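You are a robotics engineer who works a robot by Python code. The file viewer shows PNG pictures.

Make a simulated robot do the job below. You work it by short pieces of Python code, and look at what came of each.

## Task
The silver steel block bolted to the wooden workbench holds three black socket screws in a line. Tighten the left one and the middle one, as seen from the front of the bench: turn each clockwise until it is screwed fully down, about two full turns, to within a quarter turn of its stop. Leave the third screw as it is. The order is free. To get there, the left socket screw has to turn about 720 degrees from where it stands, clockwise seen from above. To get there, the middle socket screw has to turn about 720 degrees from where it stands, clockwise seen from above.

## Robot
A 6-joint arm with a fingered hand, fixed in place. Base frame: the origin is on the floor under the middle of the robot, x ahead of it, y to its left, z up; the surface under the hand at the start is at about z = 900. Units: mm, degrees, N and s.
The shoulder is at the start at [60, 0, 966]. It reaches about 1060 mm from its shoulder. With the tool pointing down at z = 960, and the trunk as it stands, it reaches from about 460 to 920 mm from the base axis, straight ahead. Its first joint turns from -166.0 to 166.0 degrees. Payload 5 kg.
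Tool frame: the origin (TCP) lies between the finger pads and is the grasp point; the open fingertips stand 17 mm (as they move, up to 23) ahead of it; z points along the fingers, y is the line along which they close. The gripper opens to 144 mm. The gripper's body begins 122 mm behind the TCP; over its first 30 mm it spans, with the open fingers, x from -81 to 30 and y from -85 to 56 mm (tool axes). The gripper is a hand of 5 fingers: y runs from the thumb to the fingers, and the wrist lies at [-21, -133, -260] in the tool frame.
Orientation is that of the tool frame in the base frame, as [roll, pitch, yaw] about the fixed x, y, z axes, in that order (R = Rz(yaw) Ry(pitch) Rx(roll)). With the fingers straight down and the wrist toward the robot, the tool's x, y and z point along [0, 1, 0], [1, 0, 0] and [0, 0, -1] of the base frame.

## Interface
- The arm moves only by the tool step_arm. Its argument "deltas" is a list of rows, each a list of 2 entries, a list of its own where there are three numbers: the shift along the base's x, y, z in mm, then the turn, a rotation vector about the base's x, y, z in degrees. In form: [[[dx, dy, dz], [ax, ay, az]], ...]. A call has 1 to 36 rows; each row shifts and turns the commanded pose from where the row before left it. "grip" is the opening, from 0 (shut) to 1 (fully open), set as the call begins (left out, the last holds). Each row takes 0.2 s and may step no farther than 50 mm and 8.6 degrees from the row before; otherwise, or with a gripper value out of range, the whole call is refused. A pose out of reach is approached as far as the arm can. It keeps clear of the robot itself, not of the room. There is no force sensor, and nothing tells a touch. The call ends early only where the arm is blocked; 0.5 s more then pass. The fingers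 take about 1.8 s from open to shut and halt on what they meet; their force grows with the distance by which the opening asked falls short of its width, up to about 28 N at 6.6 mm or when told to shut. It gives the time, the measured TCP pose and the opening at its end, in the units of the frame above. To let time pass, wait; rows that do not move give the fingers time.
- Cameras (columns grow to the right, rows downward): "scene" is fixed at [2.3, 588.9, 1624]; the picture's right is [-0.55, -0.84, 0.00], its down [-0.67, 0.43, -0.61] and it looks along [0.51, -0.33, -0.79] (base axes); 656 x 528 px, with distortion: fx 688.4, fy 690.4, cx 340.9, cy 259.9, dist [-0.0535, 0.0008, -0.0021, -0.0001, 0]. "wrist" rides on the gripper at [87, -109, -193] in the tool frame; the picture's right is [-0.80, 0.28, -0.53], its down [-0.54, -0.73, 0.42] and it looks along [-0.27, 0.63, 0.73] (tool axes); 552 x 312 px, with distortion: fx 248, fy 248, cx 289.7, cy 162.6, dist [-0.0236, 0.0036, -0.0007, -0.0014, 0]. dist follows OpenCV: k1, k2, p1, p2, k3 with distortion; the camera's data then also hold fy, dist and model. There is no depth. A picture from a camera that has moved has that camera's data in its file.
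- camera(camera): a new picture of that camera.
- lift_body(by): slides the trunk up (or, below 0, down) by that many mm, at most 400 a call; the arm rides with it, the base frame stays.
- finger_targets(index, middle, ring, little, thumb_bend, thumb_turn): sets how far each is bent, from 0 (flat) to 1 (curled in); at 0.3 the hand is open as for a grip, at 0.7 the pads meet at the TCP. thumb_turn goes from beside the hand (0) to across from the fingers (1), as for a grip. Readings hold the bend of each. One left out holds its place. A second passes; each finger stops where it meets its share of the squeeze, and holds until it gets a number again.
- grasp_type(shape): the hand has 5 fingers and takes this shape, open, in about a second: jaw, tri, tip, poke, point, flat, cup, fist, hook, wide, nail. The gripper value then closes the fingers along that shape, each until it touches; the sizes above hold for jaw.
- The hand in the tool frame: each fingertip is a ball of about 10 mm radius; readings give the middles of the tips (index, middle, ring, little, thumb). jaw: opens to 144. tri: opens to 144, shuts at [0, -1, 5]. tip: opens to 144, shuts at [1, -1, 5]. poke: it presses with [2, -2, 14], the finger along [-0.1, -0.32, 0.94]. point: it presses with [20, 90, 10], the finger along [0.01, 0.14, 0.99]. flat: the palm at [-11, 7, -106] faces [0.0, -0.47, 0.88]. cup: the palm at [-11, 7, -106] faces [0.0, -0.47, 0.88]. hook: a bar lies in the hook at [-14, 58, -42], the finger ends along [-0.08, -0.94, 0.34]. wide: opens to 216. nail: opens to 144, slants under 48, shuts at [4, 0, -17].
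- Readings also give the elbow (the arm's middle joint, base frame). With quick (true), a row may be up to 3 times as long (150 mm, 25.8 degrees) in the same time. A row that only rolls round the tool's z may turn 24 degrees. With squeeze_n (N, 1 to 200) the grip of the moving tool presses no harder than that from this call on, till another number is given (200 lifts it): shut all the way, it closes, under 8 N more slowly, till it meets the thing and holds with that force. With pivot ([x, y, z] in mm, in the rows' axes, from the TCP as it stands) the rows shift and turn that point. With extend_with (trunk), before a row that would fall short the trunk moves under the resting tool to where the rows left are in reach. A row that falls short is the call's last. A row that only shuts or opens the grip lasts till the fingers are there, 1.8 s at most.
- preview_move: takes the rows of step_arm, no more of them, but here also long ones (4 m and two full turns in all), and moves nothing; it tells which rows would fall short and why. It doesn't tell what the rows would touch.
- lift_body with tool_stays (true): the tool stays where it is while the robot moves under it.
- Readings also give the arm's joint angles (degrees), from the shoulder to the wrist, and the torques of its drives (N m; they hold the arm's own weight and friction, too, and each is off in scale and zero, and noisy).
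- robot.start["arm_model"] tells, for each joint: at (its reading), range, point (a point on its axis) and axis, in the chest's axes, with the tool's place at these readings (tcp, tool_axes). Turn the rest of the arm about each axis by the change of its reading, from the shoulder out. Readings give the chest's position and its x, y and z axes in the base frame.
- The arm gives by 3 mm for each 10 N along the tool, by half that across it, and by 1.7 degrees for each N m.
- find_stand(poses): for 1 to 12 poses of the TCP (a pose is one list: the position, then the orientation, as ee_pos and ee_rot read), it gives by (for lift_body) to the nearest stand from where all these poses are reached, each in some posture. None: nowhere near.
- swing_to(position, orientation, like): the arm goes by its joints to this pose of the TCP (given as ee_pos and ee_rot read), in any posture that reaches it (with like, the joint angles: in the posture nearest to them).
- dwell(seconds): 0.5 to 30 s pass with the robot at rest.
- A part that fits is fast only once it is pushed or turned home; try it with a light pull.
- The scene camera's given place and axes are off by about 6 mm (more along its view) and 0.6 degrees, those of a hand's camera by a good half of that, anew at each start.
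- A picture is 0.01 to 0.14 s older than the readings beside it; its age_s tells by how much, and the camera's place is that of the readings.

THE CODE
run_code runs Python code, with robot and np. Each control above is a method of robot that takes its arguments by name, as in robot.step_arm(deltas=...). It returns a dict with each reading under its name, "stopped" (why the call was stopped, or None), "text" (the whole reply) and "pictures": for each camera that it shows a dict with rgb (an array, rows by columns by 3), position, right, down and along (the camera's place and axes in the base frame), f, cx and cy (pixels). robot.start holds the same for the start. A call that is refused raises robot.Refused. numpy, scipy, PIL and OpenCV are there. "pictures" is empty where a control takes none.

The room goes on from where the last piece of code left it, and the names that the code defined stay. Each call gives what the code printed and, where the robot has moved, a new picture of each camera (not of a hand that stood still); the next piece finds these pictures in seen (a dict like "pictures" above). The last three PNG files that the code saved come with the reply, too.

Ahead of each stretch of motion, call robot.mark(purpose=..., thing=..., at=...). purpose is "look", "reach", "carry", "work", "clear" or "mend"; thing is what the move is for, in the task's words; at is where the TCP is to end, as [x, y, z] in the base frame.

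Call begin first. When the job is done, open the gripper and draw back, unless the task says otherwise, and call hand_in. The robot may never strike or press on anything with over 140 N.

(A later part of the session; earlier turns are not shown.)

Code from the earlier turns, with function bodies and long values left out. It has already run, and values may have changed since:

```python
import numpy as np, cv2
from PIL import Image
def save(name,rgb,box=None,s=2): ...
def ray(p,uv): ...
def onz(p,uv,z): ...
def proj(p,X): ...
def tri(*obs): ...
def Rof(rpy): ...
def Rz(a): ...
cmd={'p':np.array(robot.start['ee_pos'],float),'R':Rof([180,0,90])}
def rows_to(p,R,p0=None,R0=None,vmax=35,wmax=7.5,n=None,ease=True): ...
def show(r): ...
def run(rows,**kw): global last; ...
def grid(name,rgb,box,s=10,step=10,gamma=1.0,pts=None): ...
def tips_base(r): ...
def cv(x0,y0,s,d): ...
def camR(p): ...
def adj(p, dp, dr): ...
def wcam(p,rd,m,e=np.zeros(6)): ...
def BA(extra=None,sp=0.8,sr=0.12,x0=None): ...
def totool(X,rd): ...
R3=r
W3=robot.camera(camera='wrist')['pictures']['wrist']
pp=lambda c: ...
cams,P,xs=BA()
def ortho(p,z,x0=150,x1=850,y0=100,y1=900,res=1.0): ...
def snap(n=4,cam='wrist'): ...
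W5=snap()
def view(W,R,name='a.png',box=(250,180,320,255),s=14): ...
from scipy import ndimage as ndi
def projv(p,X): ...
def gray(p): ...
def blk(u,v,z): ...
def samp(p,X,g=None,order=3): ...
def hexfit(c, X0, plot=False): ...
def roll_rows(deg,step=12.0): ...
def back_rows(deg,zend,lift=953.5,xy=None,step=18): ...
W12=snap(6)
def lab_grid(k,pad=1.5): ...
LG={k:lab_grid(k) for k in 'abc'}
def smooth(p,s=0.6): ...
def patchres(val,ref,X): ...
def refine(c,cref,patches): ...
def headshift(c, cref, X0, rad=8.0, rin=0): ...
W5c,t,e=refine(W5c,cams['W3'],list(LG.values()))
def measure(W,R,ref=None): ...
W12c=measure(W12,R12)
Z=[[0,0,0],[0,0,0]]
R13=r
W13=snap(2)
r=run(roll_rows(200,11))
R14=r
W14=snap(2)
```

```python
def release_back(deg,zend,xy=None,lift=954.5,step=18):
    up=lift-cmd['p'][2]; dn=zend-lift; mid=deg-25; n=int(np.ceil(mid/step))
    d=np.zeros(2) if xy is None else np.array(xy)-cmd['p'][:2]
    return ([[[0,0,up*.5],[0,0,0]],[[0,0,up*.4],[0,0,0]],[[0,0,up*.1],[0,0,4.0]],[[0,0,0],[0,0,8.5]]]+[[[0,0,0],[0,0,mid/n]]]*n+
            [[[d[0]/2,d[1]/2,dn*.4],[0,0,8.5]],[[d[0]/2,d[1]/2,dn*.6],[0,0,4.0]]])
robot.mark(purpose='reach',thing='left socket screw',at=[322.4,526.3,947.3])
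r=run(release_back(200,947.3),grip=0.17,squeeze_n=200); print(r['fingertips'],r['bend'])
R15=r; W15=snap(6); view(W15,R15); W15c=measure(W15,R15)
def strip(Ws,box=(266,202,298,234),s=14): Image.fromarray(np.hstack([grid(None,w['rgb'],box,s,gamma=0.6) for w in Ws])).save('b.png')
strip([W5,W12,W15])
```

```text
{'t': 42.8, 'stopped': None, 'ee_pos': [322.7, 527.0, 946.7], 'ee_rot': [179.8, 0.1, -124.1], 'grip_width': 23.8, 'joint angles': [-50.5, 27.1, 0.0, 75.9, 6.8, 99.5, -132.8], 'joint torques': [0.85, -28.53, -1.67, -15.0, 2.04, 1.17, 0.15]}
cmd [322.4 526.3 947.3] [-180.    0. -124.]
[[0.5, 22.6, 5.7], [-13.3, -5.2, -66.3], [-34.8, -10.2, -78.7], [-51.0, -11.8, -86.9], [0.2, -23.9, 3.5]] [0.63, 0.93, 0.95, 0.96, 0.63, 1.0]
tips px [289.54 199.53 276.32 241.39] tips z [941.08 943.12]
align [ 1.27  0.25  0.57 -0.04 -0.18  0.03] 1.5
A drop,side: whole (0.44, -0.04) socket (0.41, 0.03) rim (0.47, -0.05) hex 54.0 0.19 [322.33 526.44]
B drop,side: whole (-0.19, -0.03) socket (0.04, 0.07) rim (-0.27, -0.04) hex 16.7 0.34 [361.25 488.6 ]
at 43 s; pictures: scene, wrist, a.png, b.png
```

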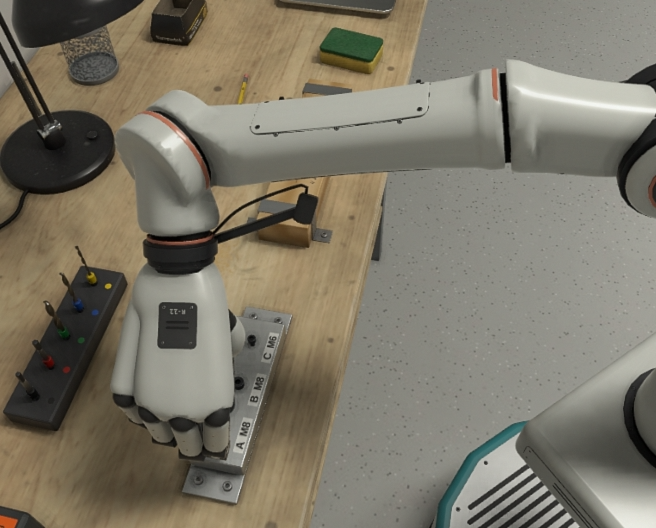

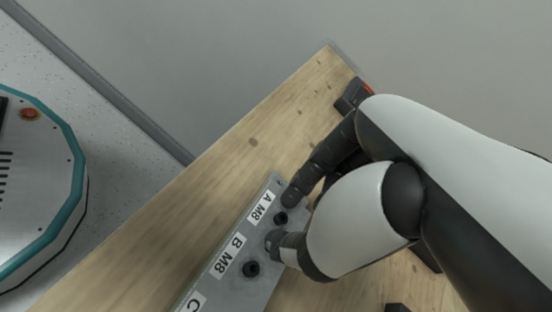

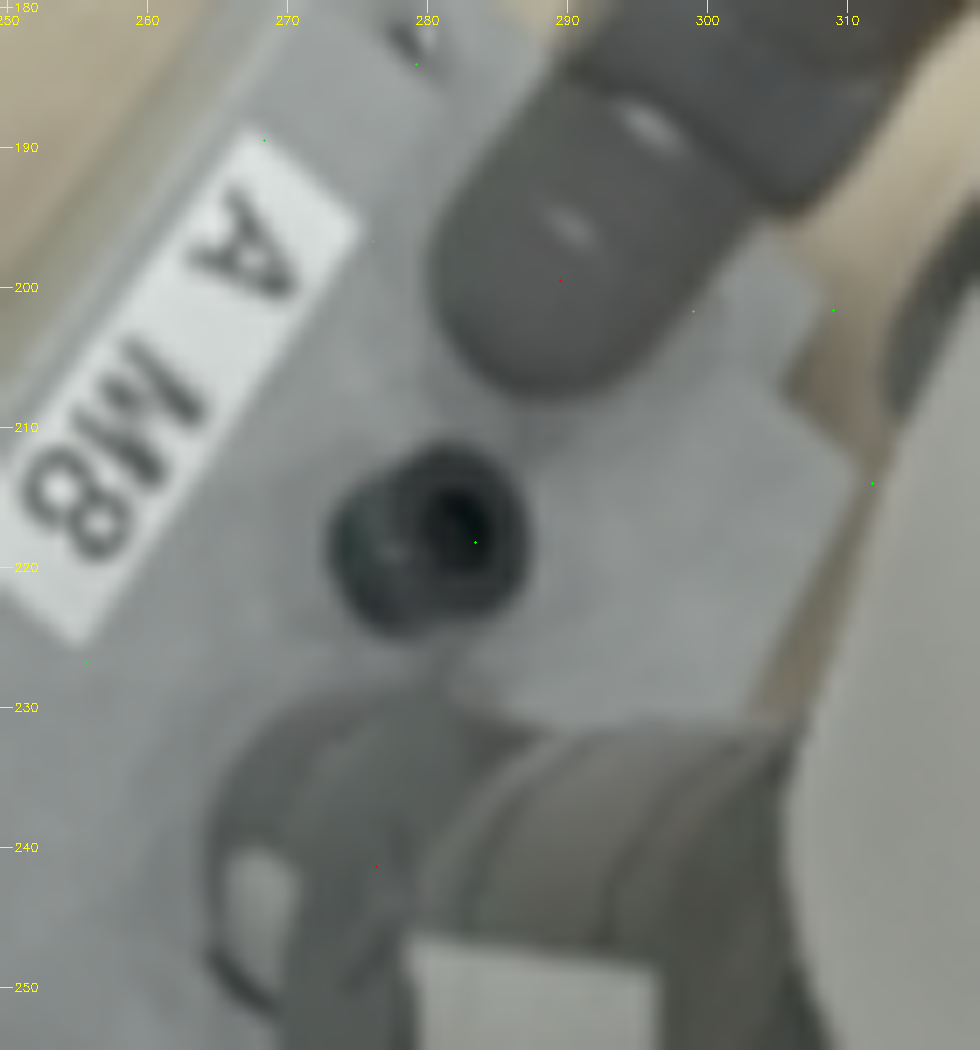

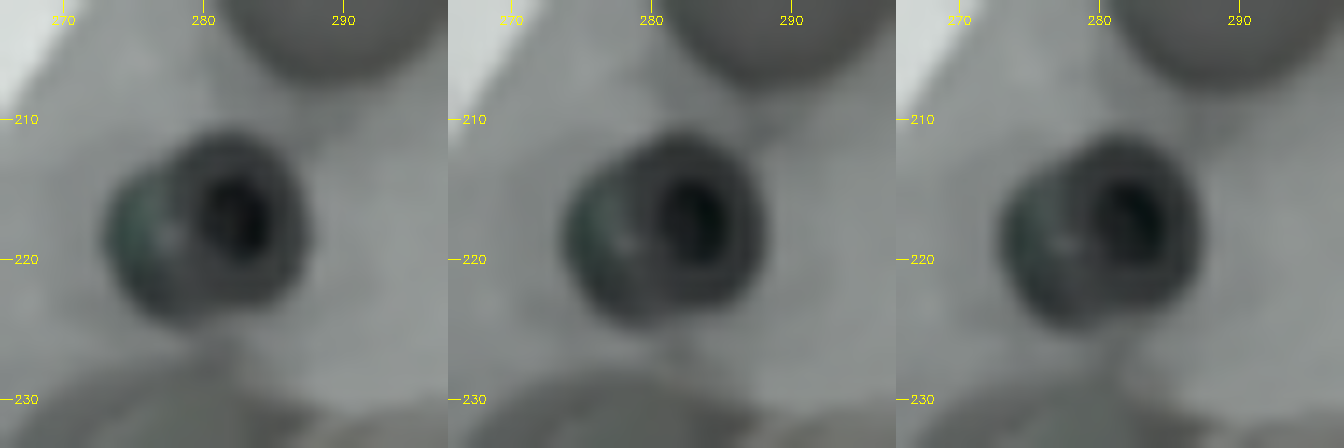

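```python
robot.mark(purpose='mend',thing='left socket screw',at=[322.4,526.3,943.3])
r=run([[[0,0,-2],[0,0,0]],[[0,0,-2],[0,0,0]]]); print(r['fingertips'],r['bend'])
R16=r; W16=snap(4); view(W16,R16); W16c=measure(W16,R16)
print(W15c['position'],W16c['position'],W5c['position'])
```

```text
{'t': 43.4, 'stopped': None, 'ee_pos': [322.7, 526.5, 946.4], 'ee_rot': [179.7, -0.1, -124.3], 'grip_width': 24.2, 'joint angles': [-50.4, 27.2, 0.0, 75.8, 6.8, 99.7, -132.8], 'joint torques': [0.46, -23.37, -1.68, -12.31, 1.04, 0.35, -0.07]}
cmd [322.4 526.3 943.3] [-180.    0. -124.]
[[0.3, 21.7, 6.0], [-13.3, -5.2, -66.3], [-34.8, -10.2, -78.7], [-51.0, -11.8, -86.9], [-0.8, -24.3, 4.0]] [0.63, 0.93, 0.95, 0.96, 0.63, 1.0]
tips px [289.29 200.58 276.75 242.54] tips z [940.51 942.27]
align [ 1.31  0.17  0.55 -0.04 -0.17 -0.01] 1.91
A drop,side: whole (0.33, -0.0) socket (0.46, 0.18) rim (0.36, -0.01) hex 57.2 0.13 [322.33 526.44]
B drop,side: whole (-0.24, -0.05) socket (-0.38, 0.02) rim (-0.37, -0.05) hex 19.0 0.23 [361.14 488.42]
[ 363.96  392.9  1141.12] [ 364.2   392.49 1140.89] [ 364.76  393.3  1141.35]
at 43 s; pictures: scene, wrist, a.png
```

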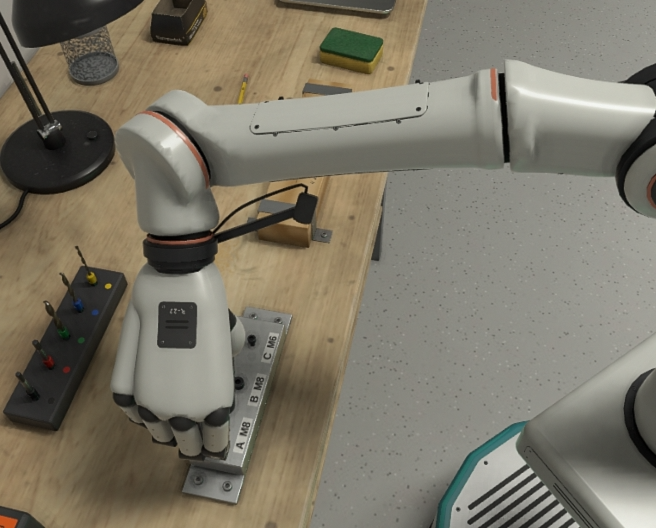

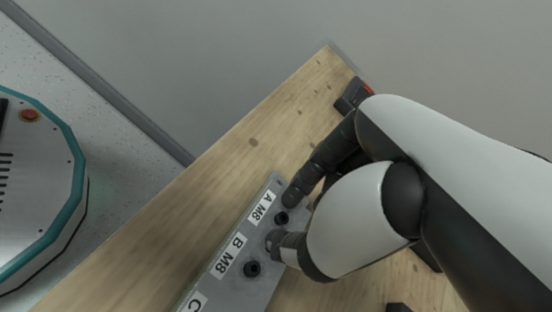

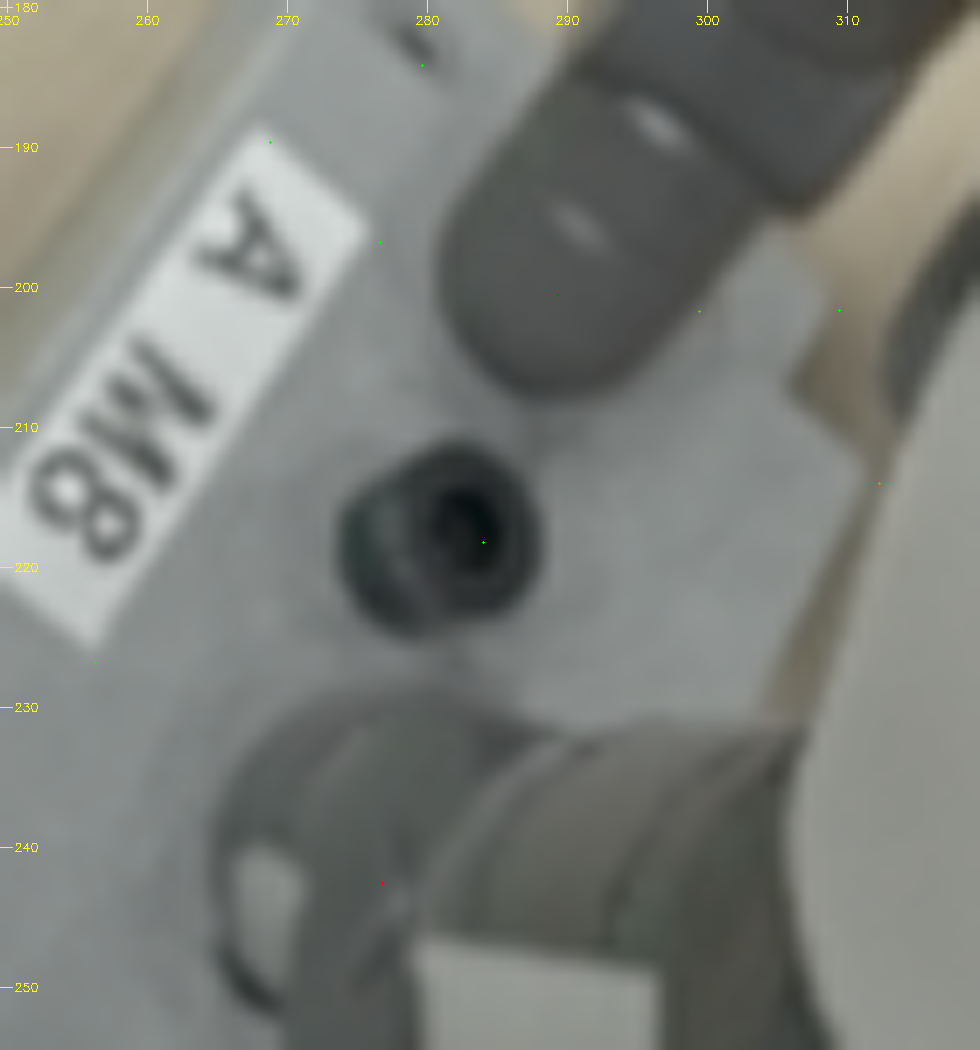

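```python
robot.mark(purpose='reach',thing='left socket screw',at=[322.4,526.3,948])
r=run([[[0,0,4.7],[0,0,0]]]); 
r=run([Z],grip=5.5/144); print(r['fingertips'],r['bend'])
R17=r; W17=snap(2); view(W17,R17);
```

```text
{'t': 43.8, 'stopped': None, 'ee_pos': [322.6, 526.8, 946.6], 'ee_rot': [179.8, -0.2, -124.3], 'grip_width': 24.3, 'joint angles': [-50.5, 27.3, 0.0, 75.6, 6.6, 99.9, -132.7], 'joint torques': [0.35, -29.78, -1.65, -16.01, 2.38, 1.23, 0.12]}
cmd [322.4 526.3 948. ] [-180.    0. -124.]
{'t': 45.1, 'stopped': None, 'ee_pos': [321.6, 525.7, 952.3], 'ee_rot': [179.8, 0.1, -124.3], 'grip_width': 11.1, 'joint angles': [-50.5, 27.1, 0.0, 75.5, 6.6, 100.0, -132.6], 'joint torques': [1.91, -24.95, -1.8, -13.1, 0.83, 0.5, 0.08]}
cmd [322.4 526.3 948. ] [-180.    0. -124.]
[[3.8, 7.5, 3.0], [-11.6, -6.4, -74.0], [-34.5, -10.2, -84.7], [-50.2, -10.5, -92.8], [1.4, -8.1, 1.3]] [0.71, 0.96, 0.98, 0.99, 0.67, 1.0]
tips px [283.37 207.85 281.31 222.8 ] tips z [949.32 950.97]
at 45 s; pictures: scene, wrist, a.png
```

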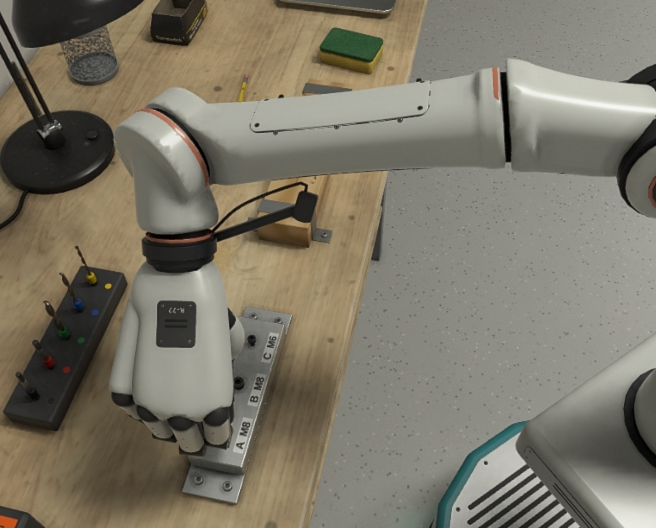

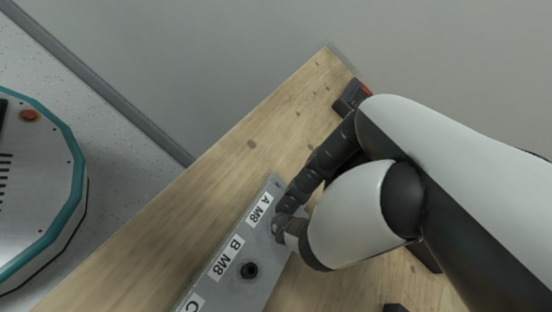

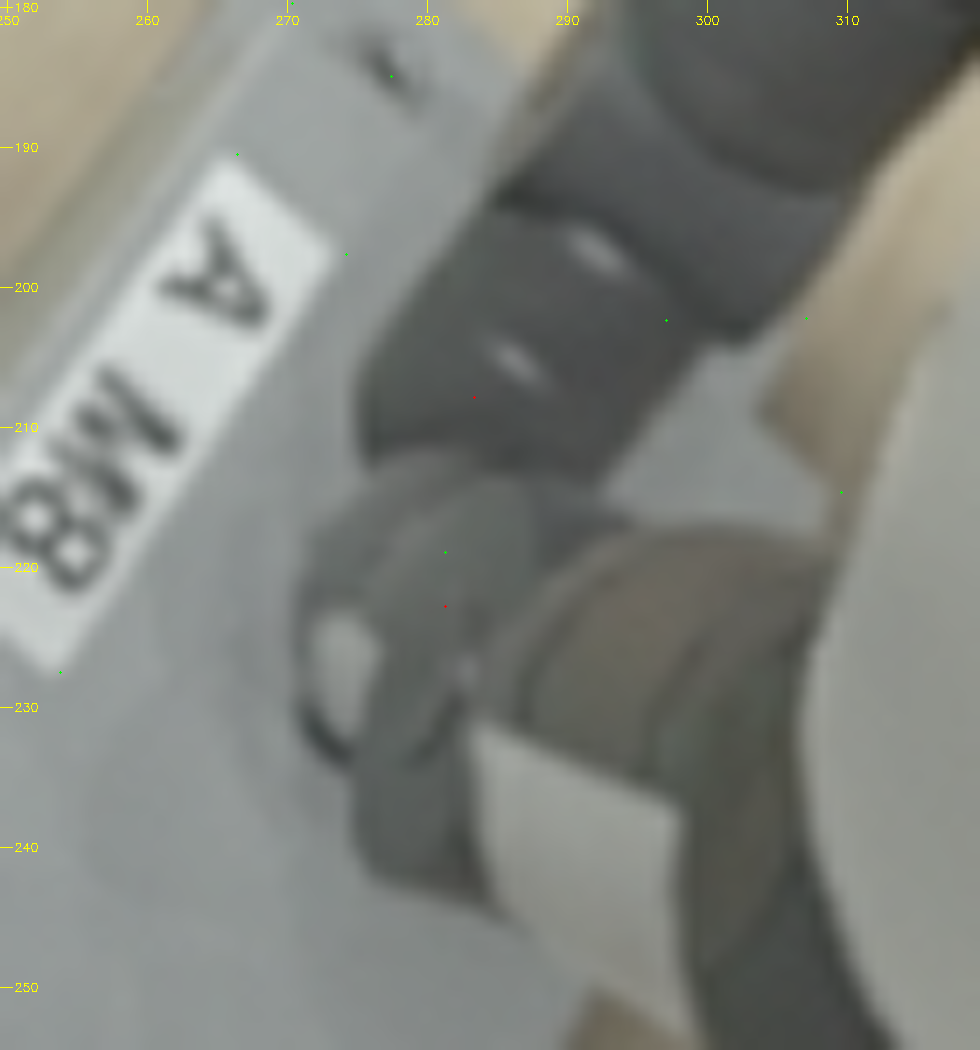

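```python
robot.mark(purpose='mend',thing='left socket screw',at=[322.4,526.3,947])
r=run([Z],grip=9.5/144); print(r['fingertips'],r['bend'])
r=run([[[0,0,-1.9],[0,0,0]],[[0,0,-1.8],[0,0,0]]]); print(r['fingertips'],r['bend'])
r=run([[[0,0,-1.5],[0,0,0]],Z],grip=6.0/144); print(r['fingertips'],r['bend'])
R18=r; W18=snap(2); view(W18,R18);
```

```text
{'t': 45.8, 'stopped': None, 'ee_pos': [321.6, 525.3, 952.6], 'ee_rot': [179.8, 0.0, -124.3], 'grip_width': 7.5, 'joint angles': [-50.5, 27.1, 0.0, 75.4, 6.6, 100.1, -132.6], 'joint torques': [1.89, -25.14, -1.78, -12.8, 0.79, 0.26, -0.07]}
cmd [322.4 526.3 948. ] [-180.    0. -124.]
[[2.3, 8.7, 3.7], [-12.1, -4.8, -76.2], [-34.4, -9.0, -87.5], [-50.7, -9.6, -95.9], [1.0, -8.6, 3.3]] [0.71, 0.97, 0.99, 1.0, 0.68, 1.0]
{'t': 46.7, 'stopped': None, 'ee_pos': [322.3, 525.2, 948.9], 'ee_rot': [179.8, 0.0, -124.3], 'grip_width': 6.0, 'joint angles': [-50.4, 27.2, 0.0, 75.7, 6.7, 99.7, -132.7], 'joint torques': [2.13, -25.54, -1.97, -13.36, 0.98, 0.21, -0.09]}
cmd [322.4 526.3 944.3] [-180.    0. -124.]
[[1.4, 13.8, 6.3], [-12.1, -4.8, -76.2], [-34.6, -8.8, -86.2], [-52.3, -9.9, -93.8], [-0.1, -14.4, 3.6]] [0.67, 0.97, 0.99, 1.0, 0.69, 1.0]
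{'t': 47.6, 'stopped': None, 'ee_pos': [322.4, 526.6, 948.1], 'ee_rot': [179.7, 0.0, -124.3], 'grip_width': 10.0, 'joint angles': [-50.4, 27.3, 0.0, 75.8, 6.9, 99.6, -132.7], 'joint torques': [2.35, -24.9, -1.66, -11.9, 0.65, 0.03, -0.07]}
cmd [322.4 526.3 942.8] [-180.    0. -124.]
[[-0.1, 13.8, 5.0], [-11.6, -5.0, -74.8], [-35.7, -9.0, -86.5], [-50.7, -10.3, -94.7], [-0.5, -12.8, 4.5]] [0.68, 0.97, 0.98, 0.99, 0.68, 1.0]
tips px [287.49 204.82 279.69 228.9 ] tips z [943.17 943.53]
at 48 s; pictures: scene, wrist, a.png
```

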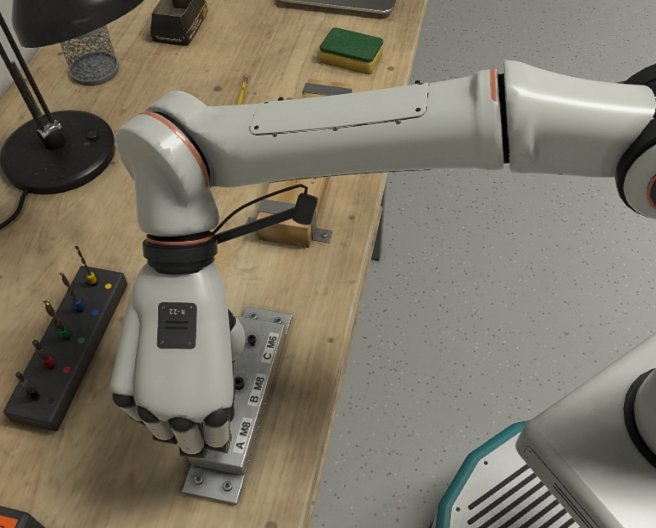

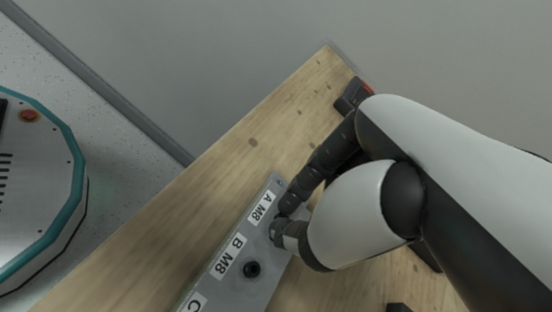

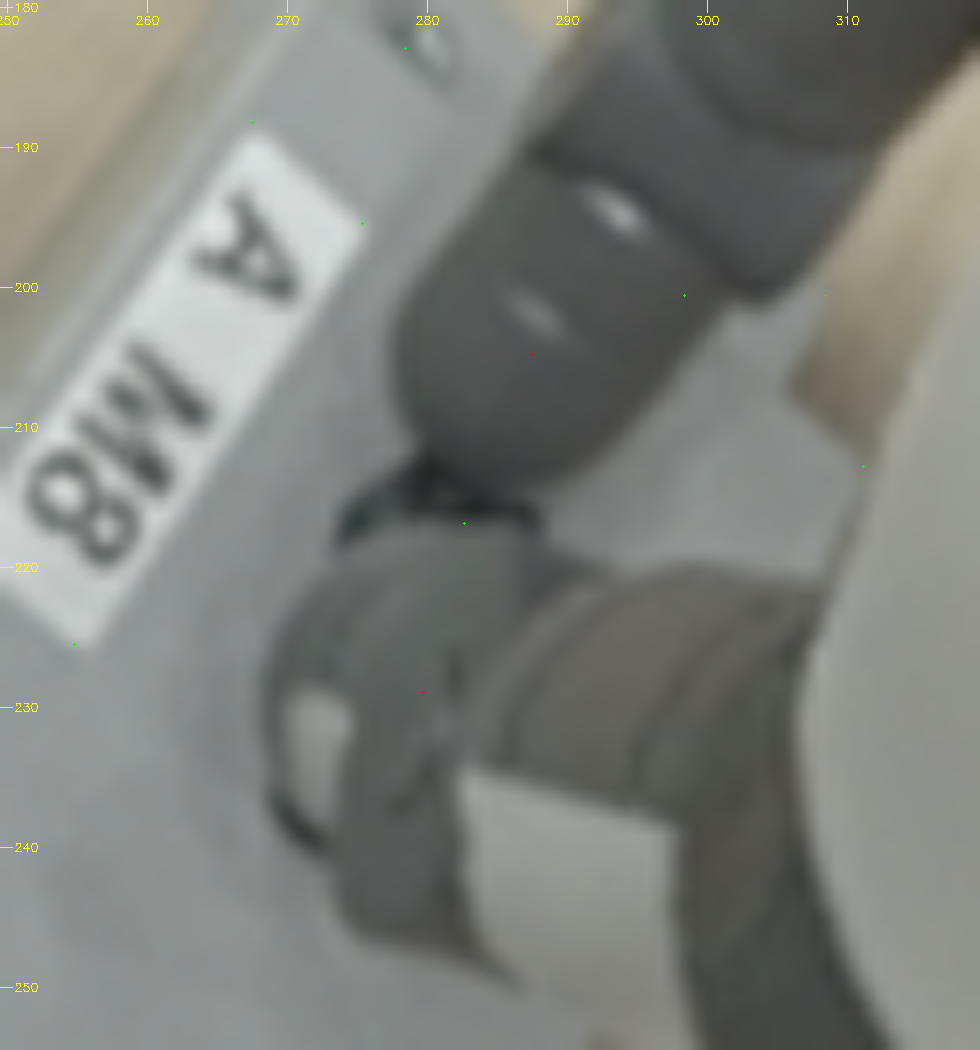

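```python
robot.mark(purpose='work',thing='left socket screw',at=[322.4,526.3,947])
r=run(roll_rows(200,12)); print(r['fingertips'],r['bend'])
R19=r; W19=snap(1); view(W19,R19,'c.png');
robot.mark(purpose='reach',thing='left socket screw',at=[322.4,526.3,947.8])
r=run(release_back(200,947.8),grip=0.17); print(r['fingertips'],r['bend'])
R20=r; W20=snap(6); W20c=measure(W20,R20)
strip([W5,W15,W20])
```

```text
{'t': 51.8, 'stopped': None, 'ee_pos': [322.4, 527.5, 946.1], 'ee_rot': [179.9, -0.3, 36.4], 'grip_width': 9.3, 'joint angles': [-75.1, 33.9, 0.0, 65.6, -76.4, 130.3, 80.5], 'joint torques': [2.23, -25.97, -1.66, -11.37, -1.34, 0.24, -0.03]}
cmd [322.4 526.3 942.8] [180.   0.  36.]
[[1.8, 13.1, 5.0], [-13.0, -5.0, -75.0], [-35.4, -8.6, -86.6], [-52.2, -9.4, -94.1], [0.0, -15.3, 3.7]] [0.68, 0.97, 0.99, 0.99, 0.68, 1.0]
tips px [285.88 207.67 279.05 234.01] tips z [941.13 942.37]
{'t': 56.0, 'stopped': None, 'ee_pos': [322.5, 525.9, 947.8], 'ee_rot': [180.0, 0.1, -123.8], 'grip_width': 26.9, 'joint angles': [-50.6, 27.1, 0.0, 75.8, 6.5, 99.7, -133.1], 'joint torques': [0.5, -29.41, -1.74, -16.22, 2.44, 1.41, 0.17]}
cmd [322.4 526.3 947.8] [-180.    0. -124.]
[[-0.5, 21.7, 4.9], [-11.7, -4.8, -66.5], [-35.6, -9.6, -78.0], [-51.7, -12.8, -87.3], [-0.3, -24.3, 4.2]] [0.63, 0.93, 0.95, 0.96, 0.63, 1.0]
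align [-1.1   0.08  0.28 -0.07 -0.01 -0.01] 2.09
A drop,side: whole (0.72, 0.03) socket (0.83, 0.2) rim (0.69, 0.03) hex 52.5 0.16 [322.4  526.15]
B drop,side: whole (-0.12, 0.0) socket (0.45, -0.08) rim (-0.23, 0.01) hex 15.8 0.31 [361.22 488.42]
at 56 s; pictures: scene, wrist, c.png, b.png
```

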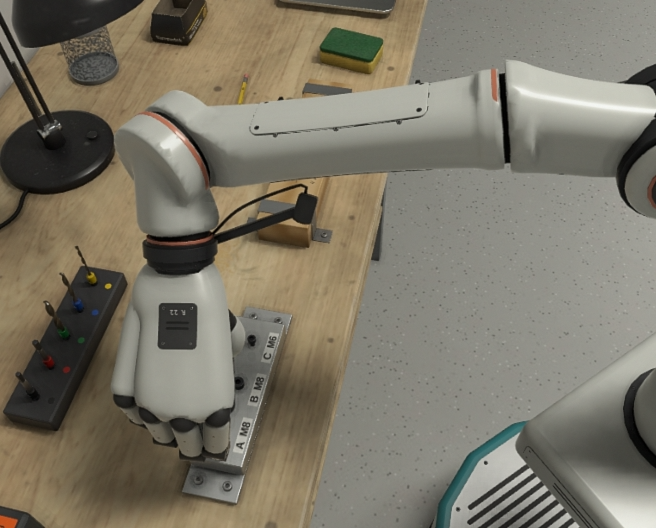

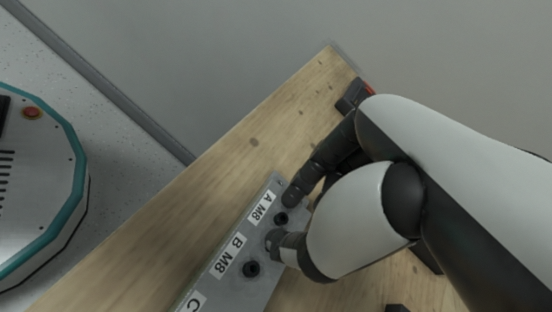

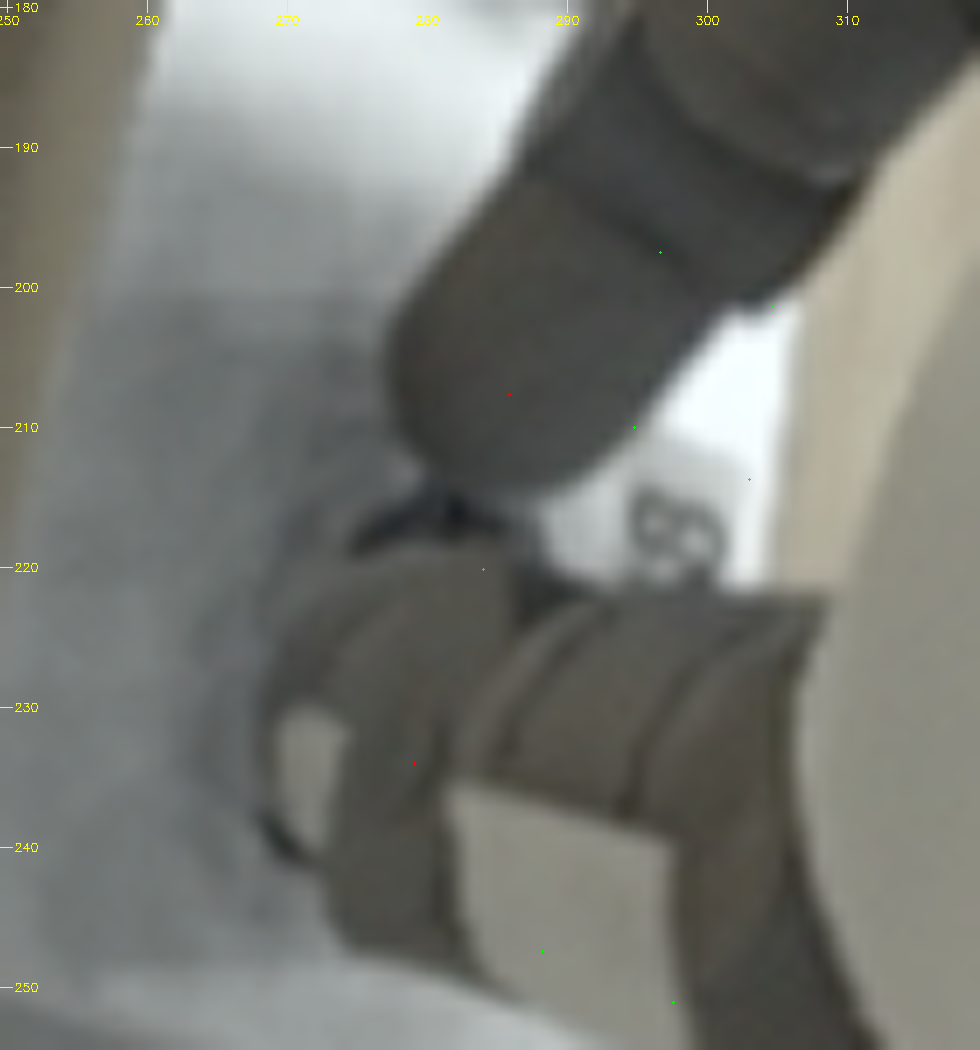

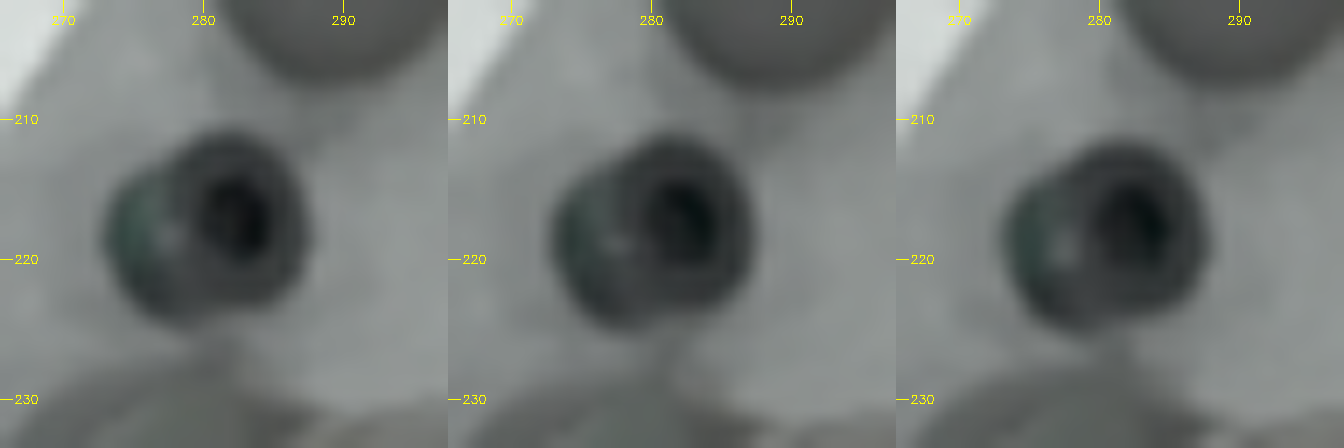

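```python
def dz(*a): return [[[0,0,float(k)],[0,0,0]] for k in a]
def st(r): print('   ',r['fingertips'][0],r['fingertips'][4],r['bend'])
robot.mark(purpose='reach',thing='left socket screw',at=[322.4,526.3,947])
r=run([Z],grip=9.5/144); st(r)
r=run(dz(-2.5,-2.5)); st(r)
r=run(dz(-2.5,-2.5,-1.5),grip=0.0); st(r)
R21=r; W21=snap(2); view(W21,R21);
```

```text
{'t': 57.3, 'stopped': None, 'ee_pos': [322.6, 526.2, 949.8], 'ee_rot': [179.9, 0.1, -123.9], 'grip_width': 11.9, 'joint angles': [-50.5, 27.1, 0.0, 75.4, 6.4, 100.1, -133.0], 'joint torques': [1.01, -25.51, -1.55, -13.73, 1.39, 0.69, 0.01]}
cmd [322.4 526.3 947.8] [-180.    0. -124.]
    [1.6, 7.7, 2.9] [1.0, -6.7, 0.8] [0.71, 0.97, 0.98, 1.0, 0.68, 1.0]
{'t': 58.2, 'stopped': None, 'ee_pos': [321.8, 525.8, 947.4], 'ee_rot': [180.0, 0.1, -123.9], 'grip_width': 9.6, 'joint angles': [-50.5, 27.2, 0.0, 75.8, 6.6, 99.6, -133.0], 'joint torques': [0.14, -23.98, -1.49, -12.28, 1.48, 0.42, -0.01]}
cmd [322.4 526.3 942.8] [-180.    0. -124.]
    [1.3, 14.7, 5.6] [0.5, -12.9, 4.2] [0.68, 0.97, 0.99, 1.0, 0.68, 1.0]
{'t': 59.2, 'stopped': None, 'ee_pos': [322.2, 525.9, 947.3], 'ee_rot': [-179.9, 0.3, -124.0], 'grip_width': 9.8, 'joint angles': [-50.6, 27.3, 0.0, 75.6, 6.5, 99.4, -132.7], 'joint torques': [-1.56, -15.72, -1.68, -7.89, 0.44, -0.53, -0.22]}
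cmd [322.4 526.3 936.3] [-180.    0. -124.]
    [1.3, 14.7, 5.6] [0.4, -12.1, 4.4] [0.68, 0.96, 0.97, 0.98, 0.69, 1.0]
tips px [284.57 202.23 277.39 226.16] tips z [941.67 942.92]
at 59 s; pictures: scene, wrist, a.png
```

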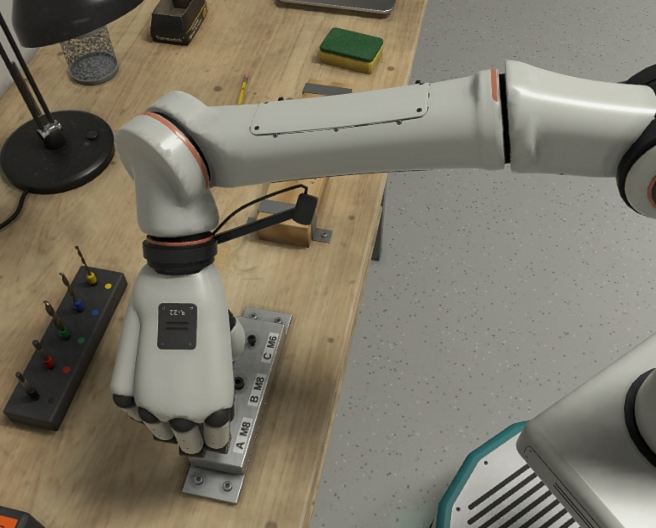

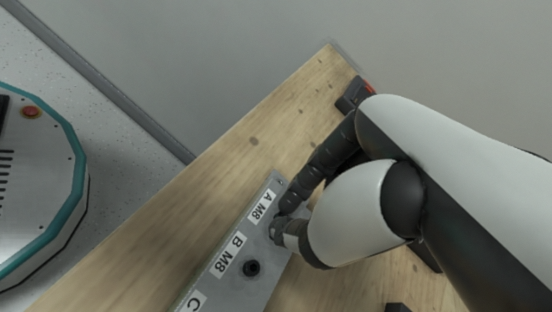

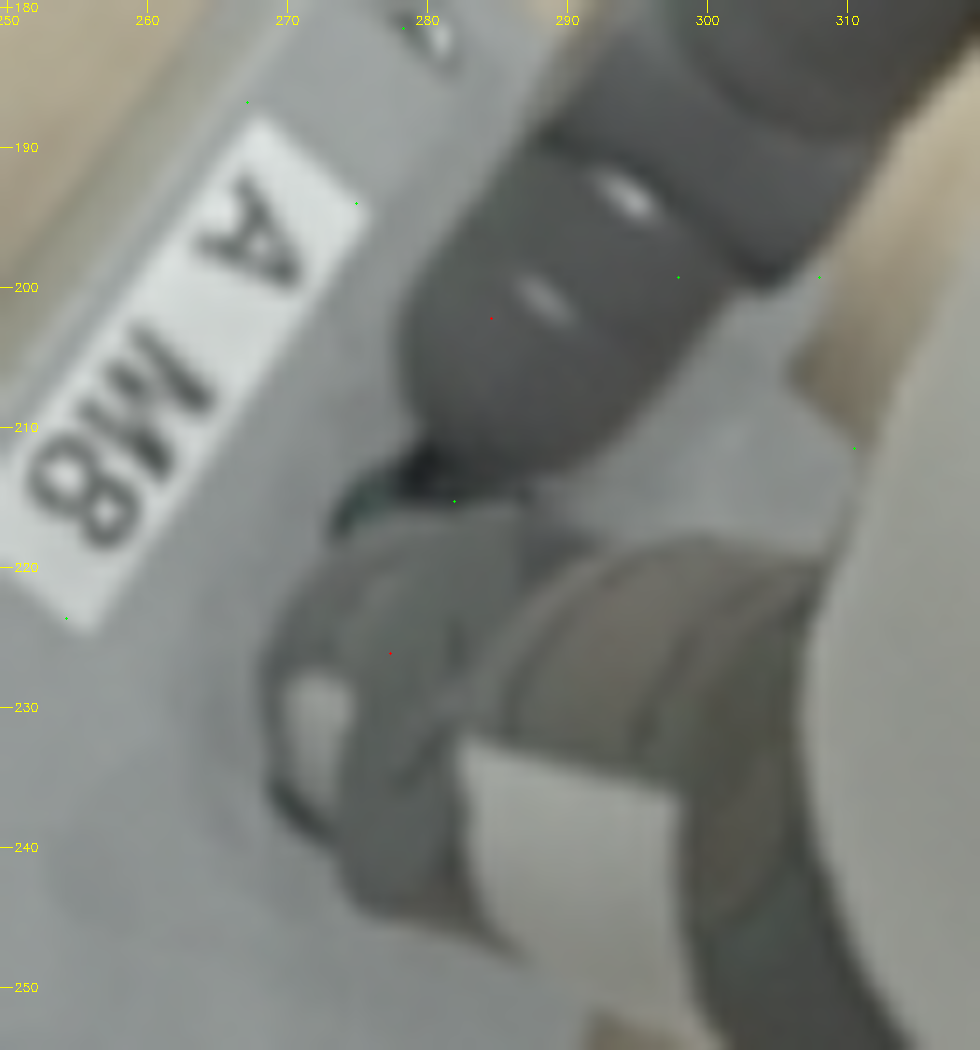

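```python
robot.mark(purpose='work',thing='left socket screw',at=[322.4,526.3,947])
r=run(roll_rows(200,12)); st(r)
R22=r; W22=snap(1); view(W22,R22,'c.png');
robot.mark(purpose='reach',thing='left socket screw',at=[322.4,526.3,947.8])
r=run(release_back(200,947.8),grip=0.17); st(r)
R23=r; W23=snap(6); W23c=measure(W23,R23)
strip([W5,W20,W23])
```

```text
{'t': 63.4, 'stopped': None, 'ee_pos': [321.7, 524.9, 946.7], 'ee_rot': [179.7, -0.8, 36.2], 'grip_width': 8.9, 'joint angles': [-75.2, 33.7, 0.0, 66.4, -76.1, 129.6, 81.6], 'joint torques': [0.71, -18.45, -1.83, -10.74, 0.03, -1.42, 0.3]}
cmd [322.4 526.3 936.3] [180.   0.  36.]
    [2.6, 11.1, 3.8] [-9.6, -6.7, 2.6] [0.7, 0.95, 0.97, 0.98, 0.72, 1.0]
tips px [286.14 206.55 291.61 228.42] tips z [942.99 943.93]
{'t': 67.4, 'stopped': None, 'ee_pos': [321.7, 525.1, 949.4], 'ee_rot': [180.0, 0.3, -123.7], 'grip_width': 25.9, 'joint angles': [-50.6, 26.9, 0.0, 75.9, 6.5, 99.7, -133.0], 'joint torques': [1.0, -29.75, -1.56, -16.11, 2.44, 1.36, 0.13]}
cmd [322.4 526.3 947.8] [-180.    0. -124.]
    [1.1, 22.4, 5.3] [-0.7, -23.7, 3.5] [0.63, 0.93, 0.95, 0.96, 0.63, 1.0]
align [-1.35  0.11 -0.3  -0.01 -0.01 -0.  ] 2.57
A drop,side: whole (1.1, 0.05) socket (1.46, 0.18) rim (1.03, 0.06) hex 42.6 0.06 [321.96 525.17]
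B drop,side: whole (-0.27, 0.06) socket (0.13, -0.0) rim (-0.49, 0.08) hex 18.9 0.37 [361.15 488.35]
at 67 s; pictures: scene, wrist, c.png, b.png
```

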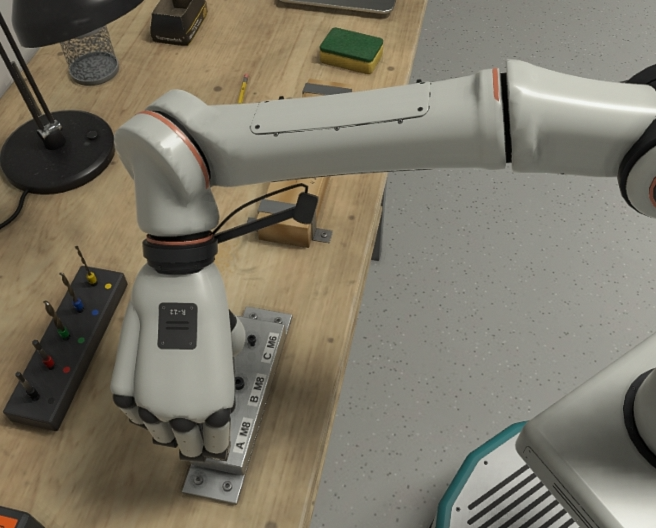

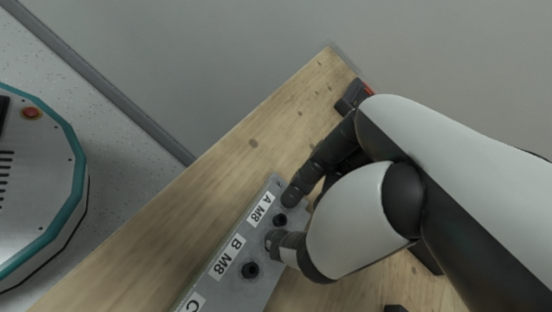

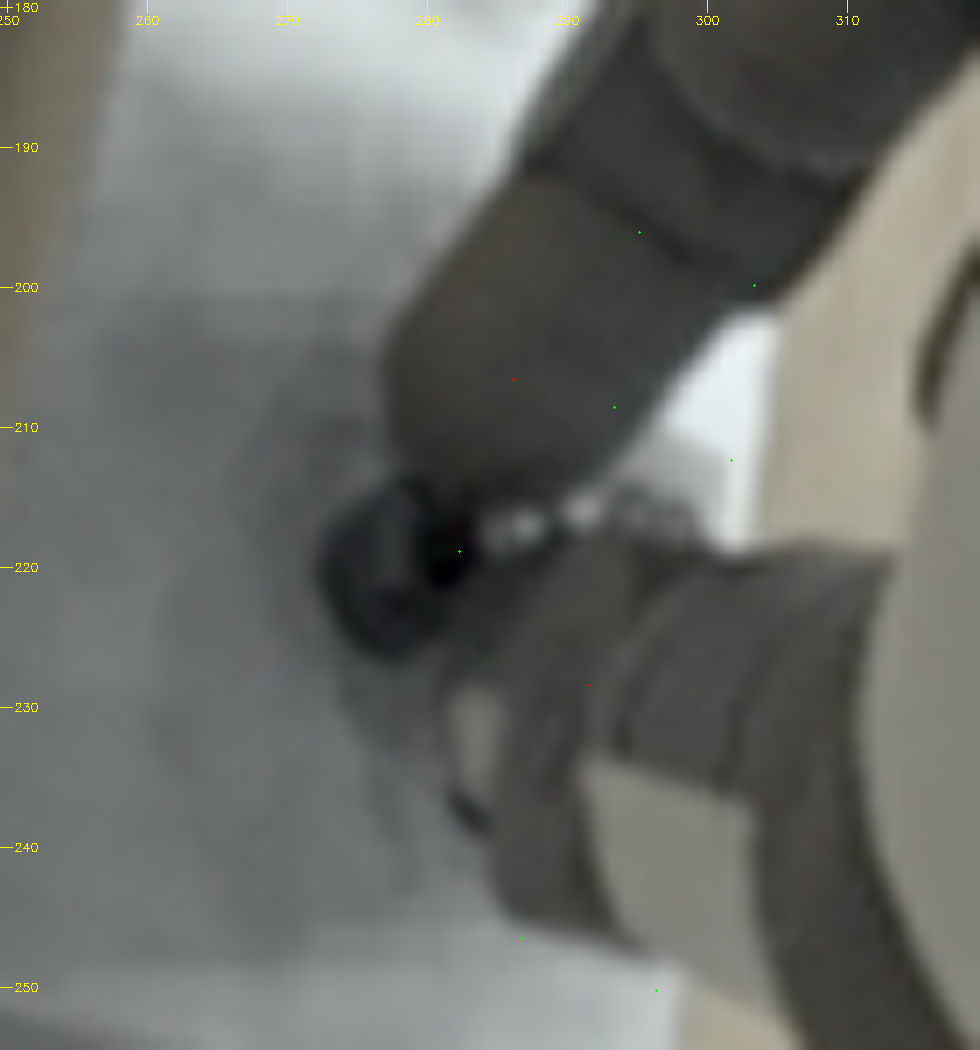

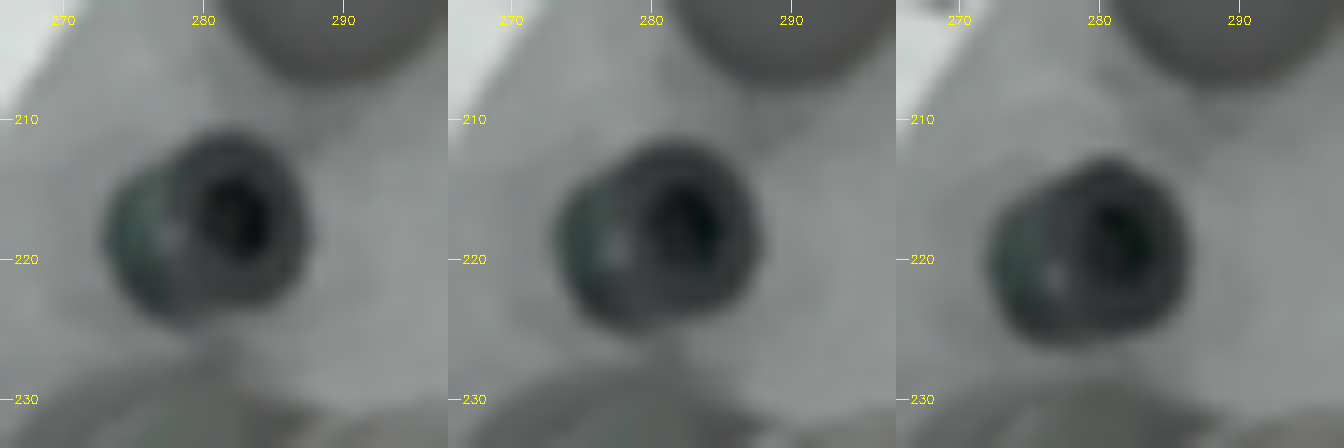

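```python
def outline(c,X0,azs=np.arange(0,360,10)):
    g=gray(c); rr=np.arange(3.5,16,.05); out=[]
    for a in azs:
        d=np.array([np.cos(np.radians(a)),np.sin(np.radians(a)),0]); v=samp(c,X0+rr[:,None]*d,g)
        gr=np.gradient(ndi.gaussian_filter1d(v,6)); i=np.argmax(gr*(rr>4.8)*(rr<13.5))
        lo,hi=max(i-30,0),min(i+30,len(rr)-1); w=np.clip(gr[lo:hi],0,None)**2
        out.append((w*rr[lo:hi]).sum()/w.sum())
    return np.array(out)
def rimfit(c,X0):
    d=c['position']-X0; h=d[:2]/d[2]; az=np.degrees(np.arctan2(-h[1],-h[0])); rel=np.arange(-180,180,10)
    r=outline(c,X0,az+rel); far=np.abs(rel)<=50; side=(np.abs(rel)==90)|(np.abs(rel)==80); near=np.abs(rel)>=160
    R=r[side].mean(); s=((6.5-r[far])*np.cos(np.radians(rel[far]))).sum()/(np.cos(np.radians(rel[far]))**2).sum()
    hn=np.linalg.norm(h)
    return np.array([s/hn,R,(r[near].mean()-6.5)/hn])
def al(W,R): return refine(wcam(W,R,xs[6:12]),W5c,list(LG.values()))[0]
L={'W2':cams['W2'],'W1':cams['W1'],'S0':cams['S'],'W3':al(W3,R3),'W5':W5c,'W12':W12c,'W15':W15c,'W16':W16c,'W20':W20c,'W23':W23c}
for k,c in L.items(): print(k,'A far,R,near',rimfit(c,P['A']),'  B',rimfit(c,P['B']))
uu,vv=np.meshgrid(np.arange(-11,11,.09),np.arange(10,-16,-.09))
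rowsI=[np.hstack([samp(L[n],np.dstack([P[k][0]+uu,P[k][1]+vv,P[k][2]+0*uu])) for n in ('W3','W5','W12','W15','W20','W23')]) for k in 'AB']
im=np.clip((np.vstack(rowsI)/255)**0.7*400,0,255).astype(np.uint8); im=np.dstack([im]*3)
for j in range(2):
    for y in (3.5,10,16.5): im[int(j*uu.shape[0]+y/.09),:,0]=255
Image.fromarray(im).save('a.png')
```

```text
W2 A far,R,near [0.5  6.15 5.83]   B [0.47 6.38 6.02]
W1 A far,R,near [0.75 6.12 5.92]   B [1.13 6.09 6.04]
S0 A far,R,near [0.36 6.37 6.45]   B [0.55 6.33 6.67]
W3 A far,R,near [0.99 6.12 4.51]   B [1.11 6.53 6.15]
W5 A far,R,near [1.01 6.23 6.49]   B [1.04 6.35 6.26]
W12 A far,R,near [1.41 6.19 6.68]   B [0.92 6.36 6.08]
W15 A far,R,near [1.6  6.15 6.86]   B [0.82 6.4  6.16]
W16 A far,R,near [1.38 6.18 6.72]   B [0.77 6.41 6.02]
W20 A far,R,near [1.87 6.04 7.07]   B [0.8  6.36 6.17]
W23 A far,R,near [2.44 5.94 7.31]   B [0.85 6.4  6.24]
at 67 s; pictures: a.png
```

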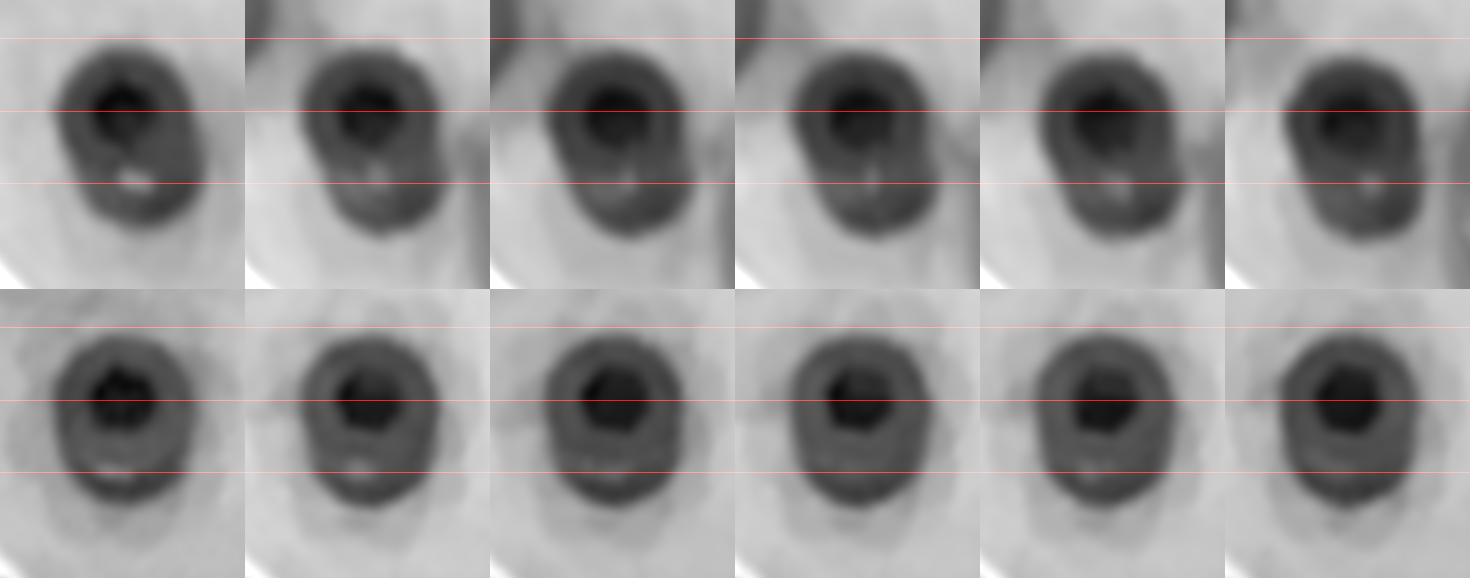

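```python
robot.mark(purpose='reach',thing='left socket screw',at=[322.4,526.3,947])
r=run([Z],grip=14/144); st(r)
r=run(dz(-2.0,-2.0)); st(r)
r=run(dz(-2.0,0),grip=4.8/144); st(r)
R24=r; W24=snap(2); view(W24,R24);
```

```text
{'t': 68.9, 'stopped': None, 'ee_pos': [321.6, 525.0, 949.6], 'ee_rot': [-180.0, 0.0, -123.9], 'grip_width': 14.9, 'joint angles': [-50.6, 27.0, 0.0, 75.7, 6.4, 100.0, -132.9], 'joint torques': [1.07, -29.47, -1.56, -15.36, 2.18, 1.23, 0.12]}
cmd [322.4 526.3 947.8] [-180.    0. -124.]
    [2.1, 11.8, 5.0] [0.9, -13.9, 3.2] [0.7, 0.95, 0.97, 0.98, 0.67, 1.0]
{'t': 69.8, 'stopped': None, 'ee_pos': [321.8, 527.2, 947.6], 'ee_rot': [179.9, 0.0, -123.9], 'grip_width': 15.6, 'joint angles': [-50.5, 27.3, 0.0, 75.7, 6.6, 99.7, -133.0], 'joint torques': [1.97, -27.33, -1.92, -14.65, 1.37, 0.7, -0.04]}
cmd [322.4 526.3 943.8] [-180.    0. -124.]
    [2.3, 13.9, 5.6] [1.2, -14.9, 3.3] [0.68, 0.97, 0.99, 1.0, 0.66, 1.0]
{'t': 70.4, 'stopped': None, 'ee_pos': [321.4, 527.2, 947.6], 'ee_rot': [179.8, 0.0, -123.9], 'grip_width': 13.9, 'joint angles': [-50.5, 27.3, 0.0, 75.8, 6.8, 99.6, -133.0], 'joint torques': [1.56, -25.61, -1.68, -13.31, 0.83, 0.21, -0.01]}
cmd [322.4 526.3 941.8] [-180.    0. -124.]
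    [2.3, 13.9, 5.6] [0.4, -13.1, 2.3] [0.68, 0.96, 0.98, 0.98, 0.67, 1.0]
tips px [286.83 204.02 281.79 228.48] tips z [942.05 945.25]
at 70 s; pictures: scene, wrist, a.png
```

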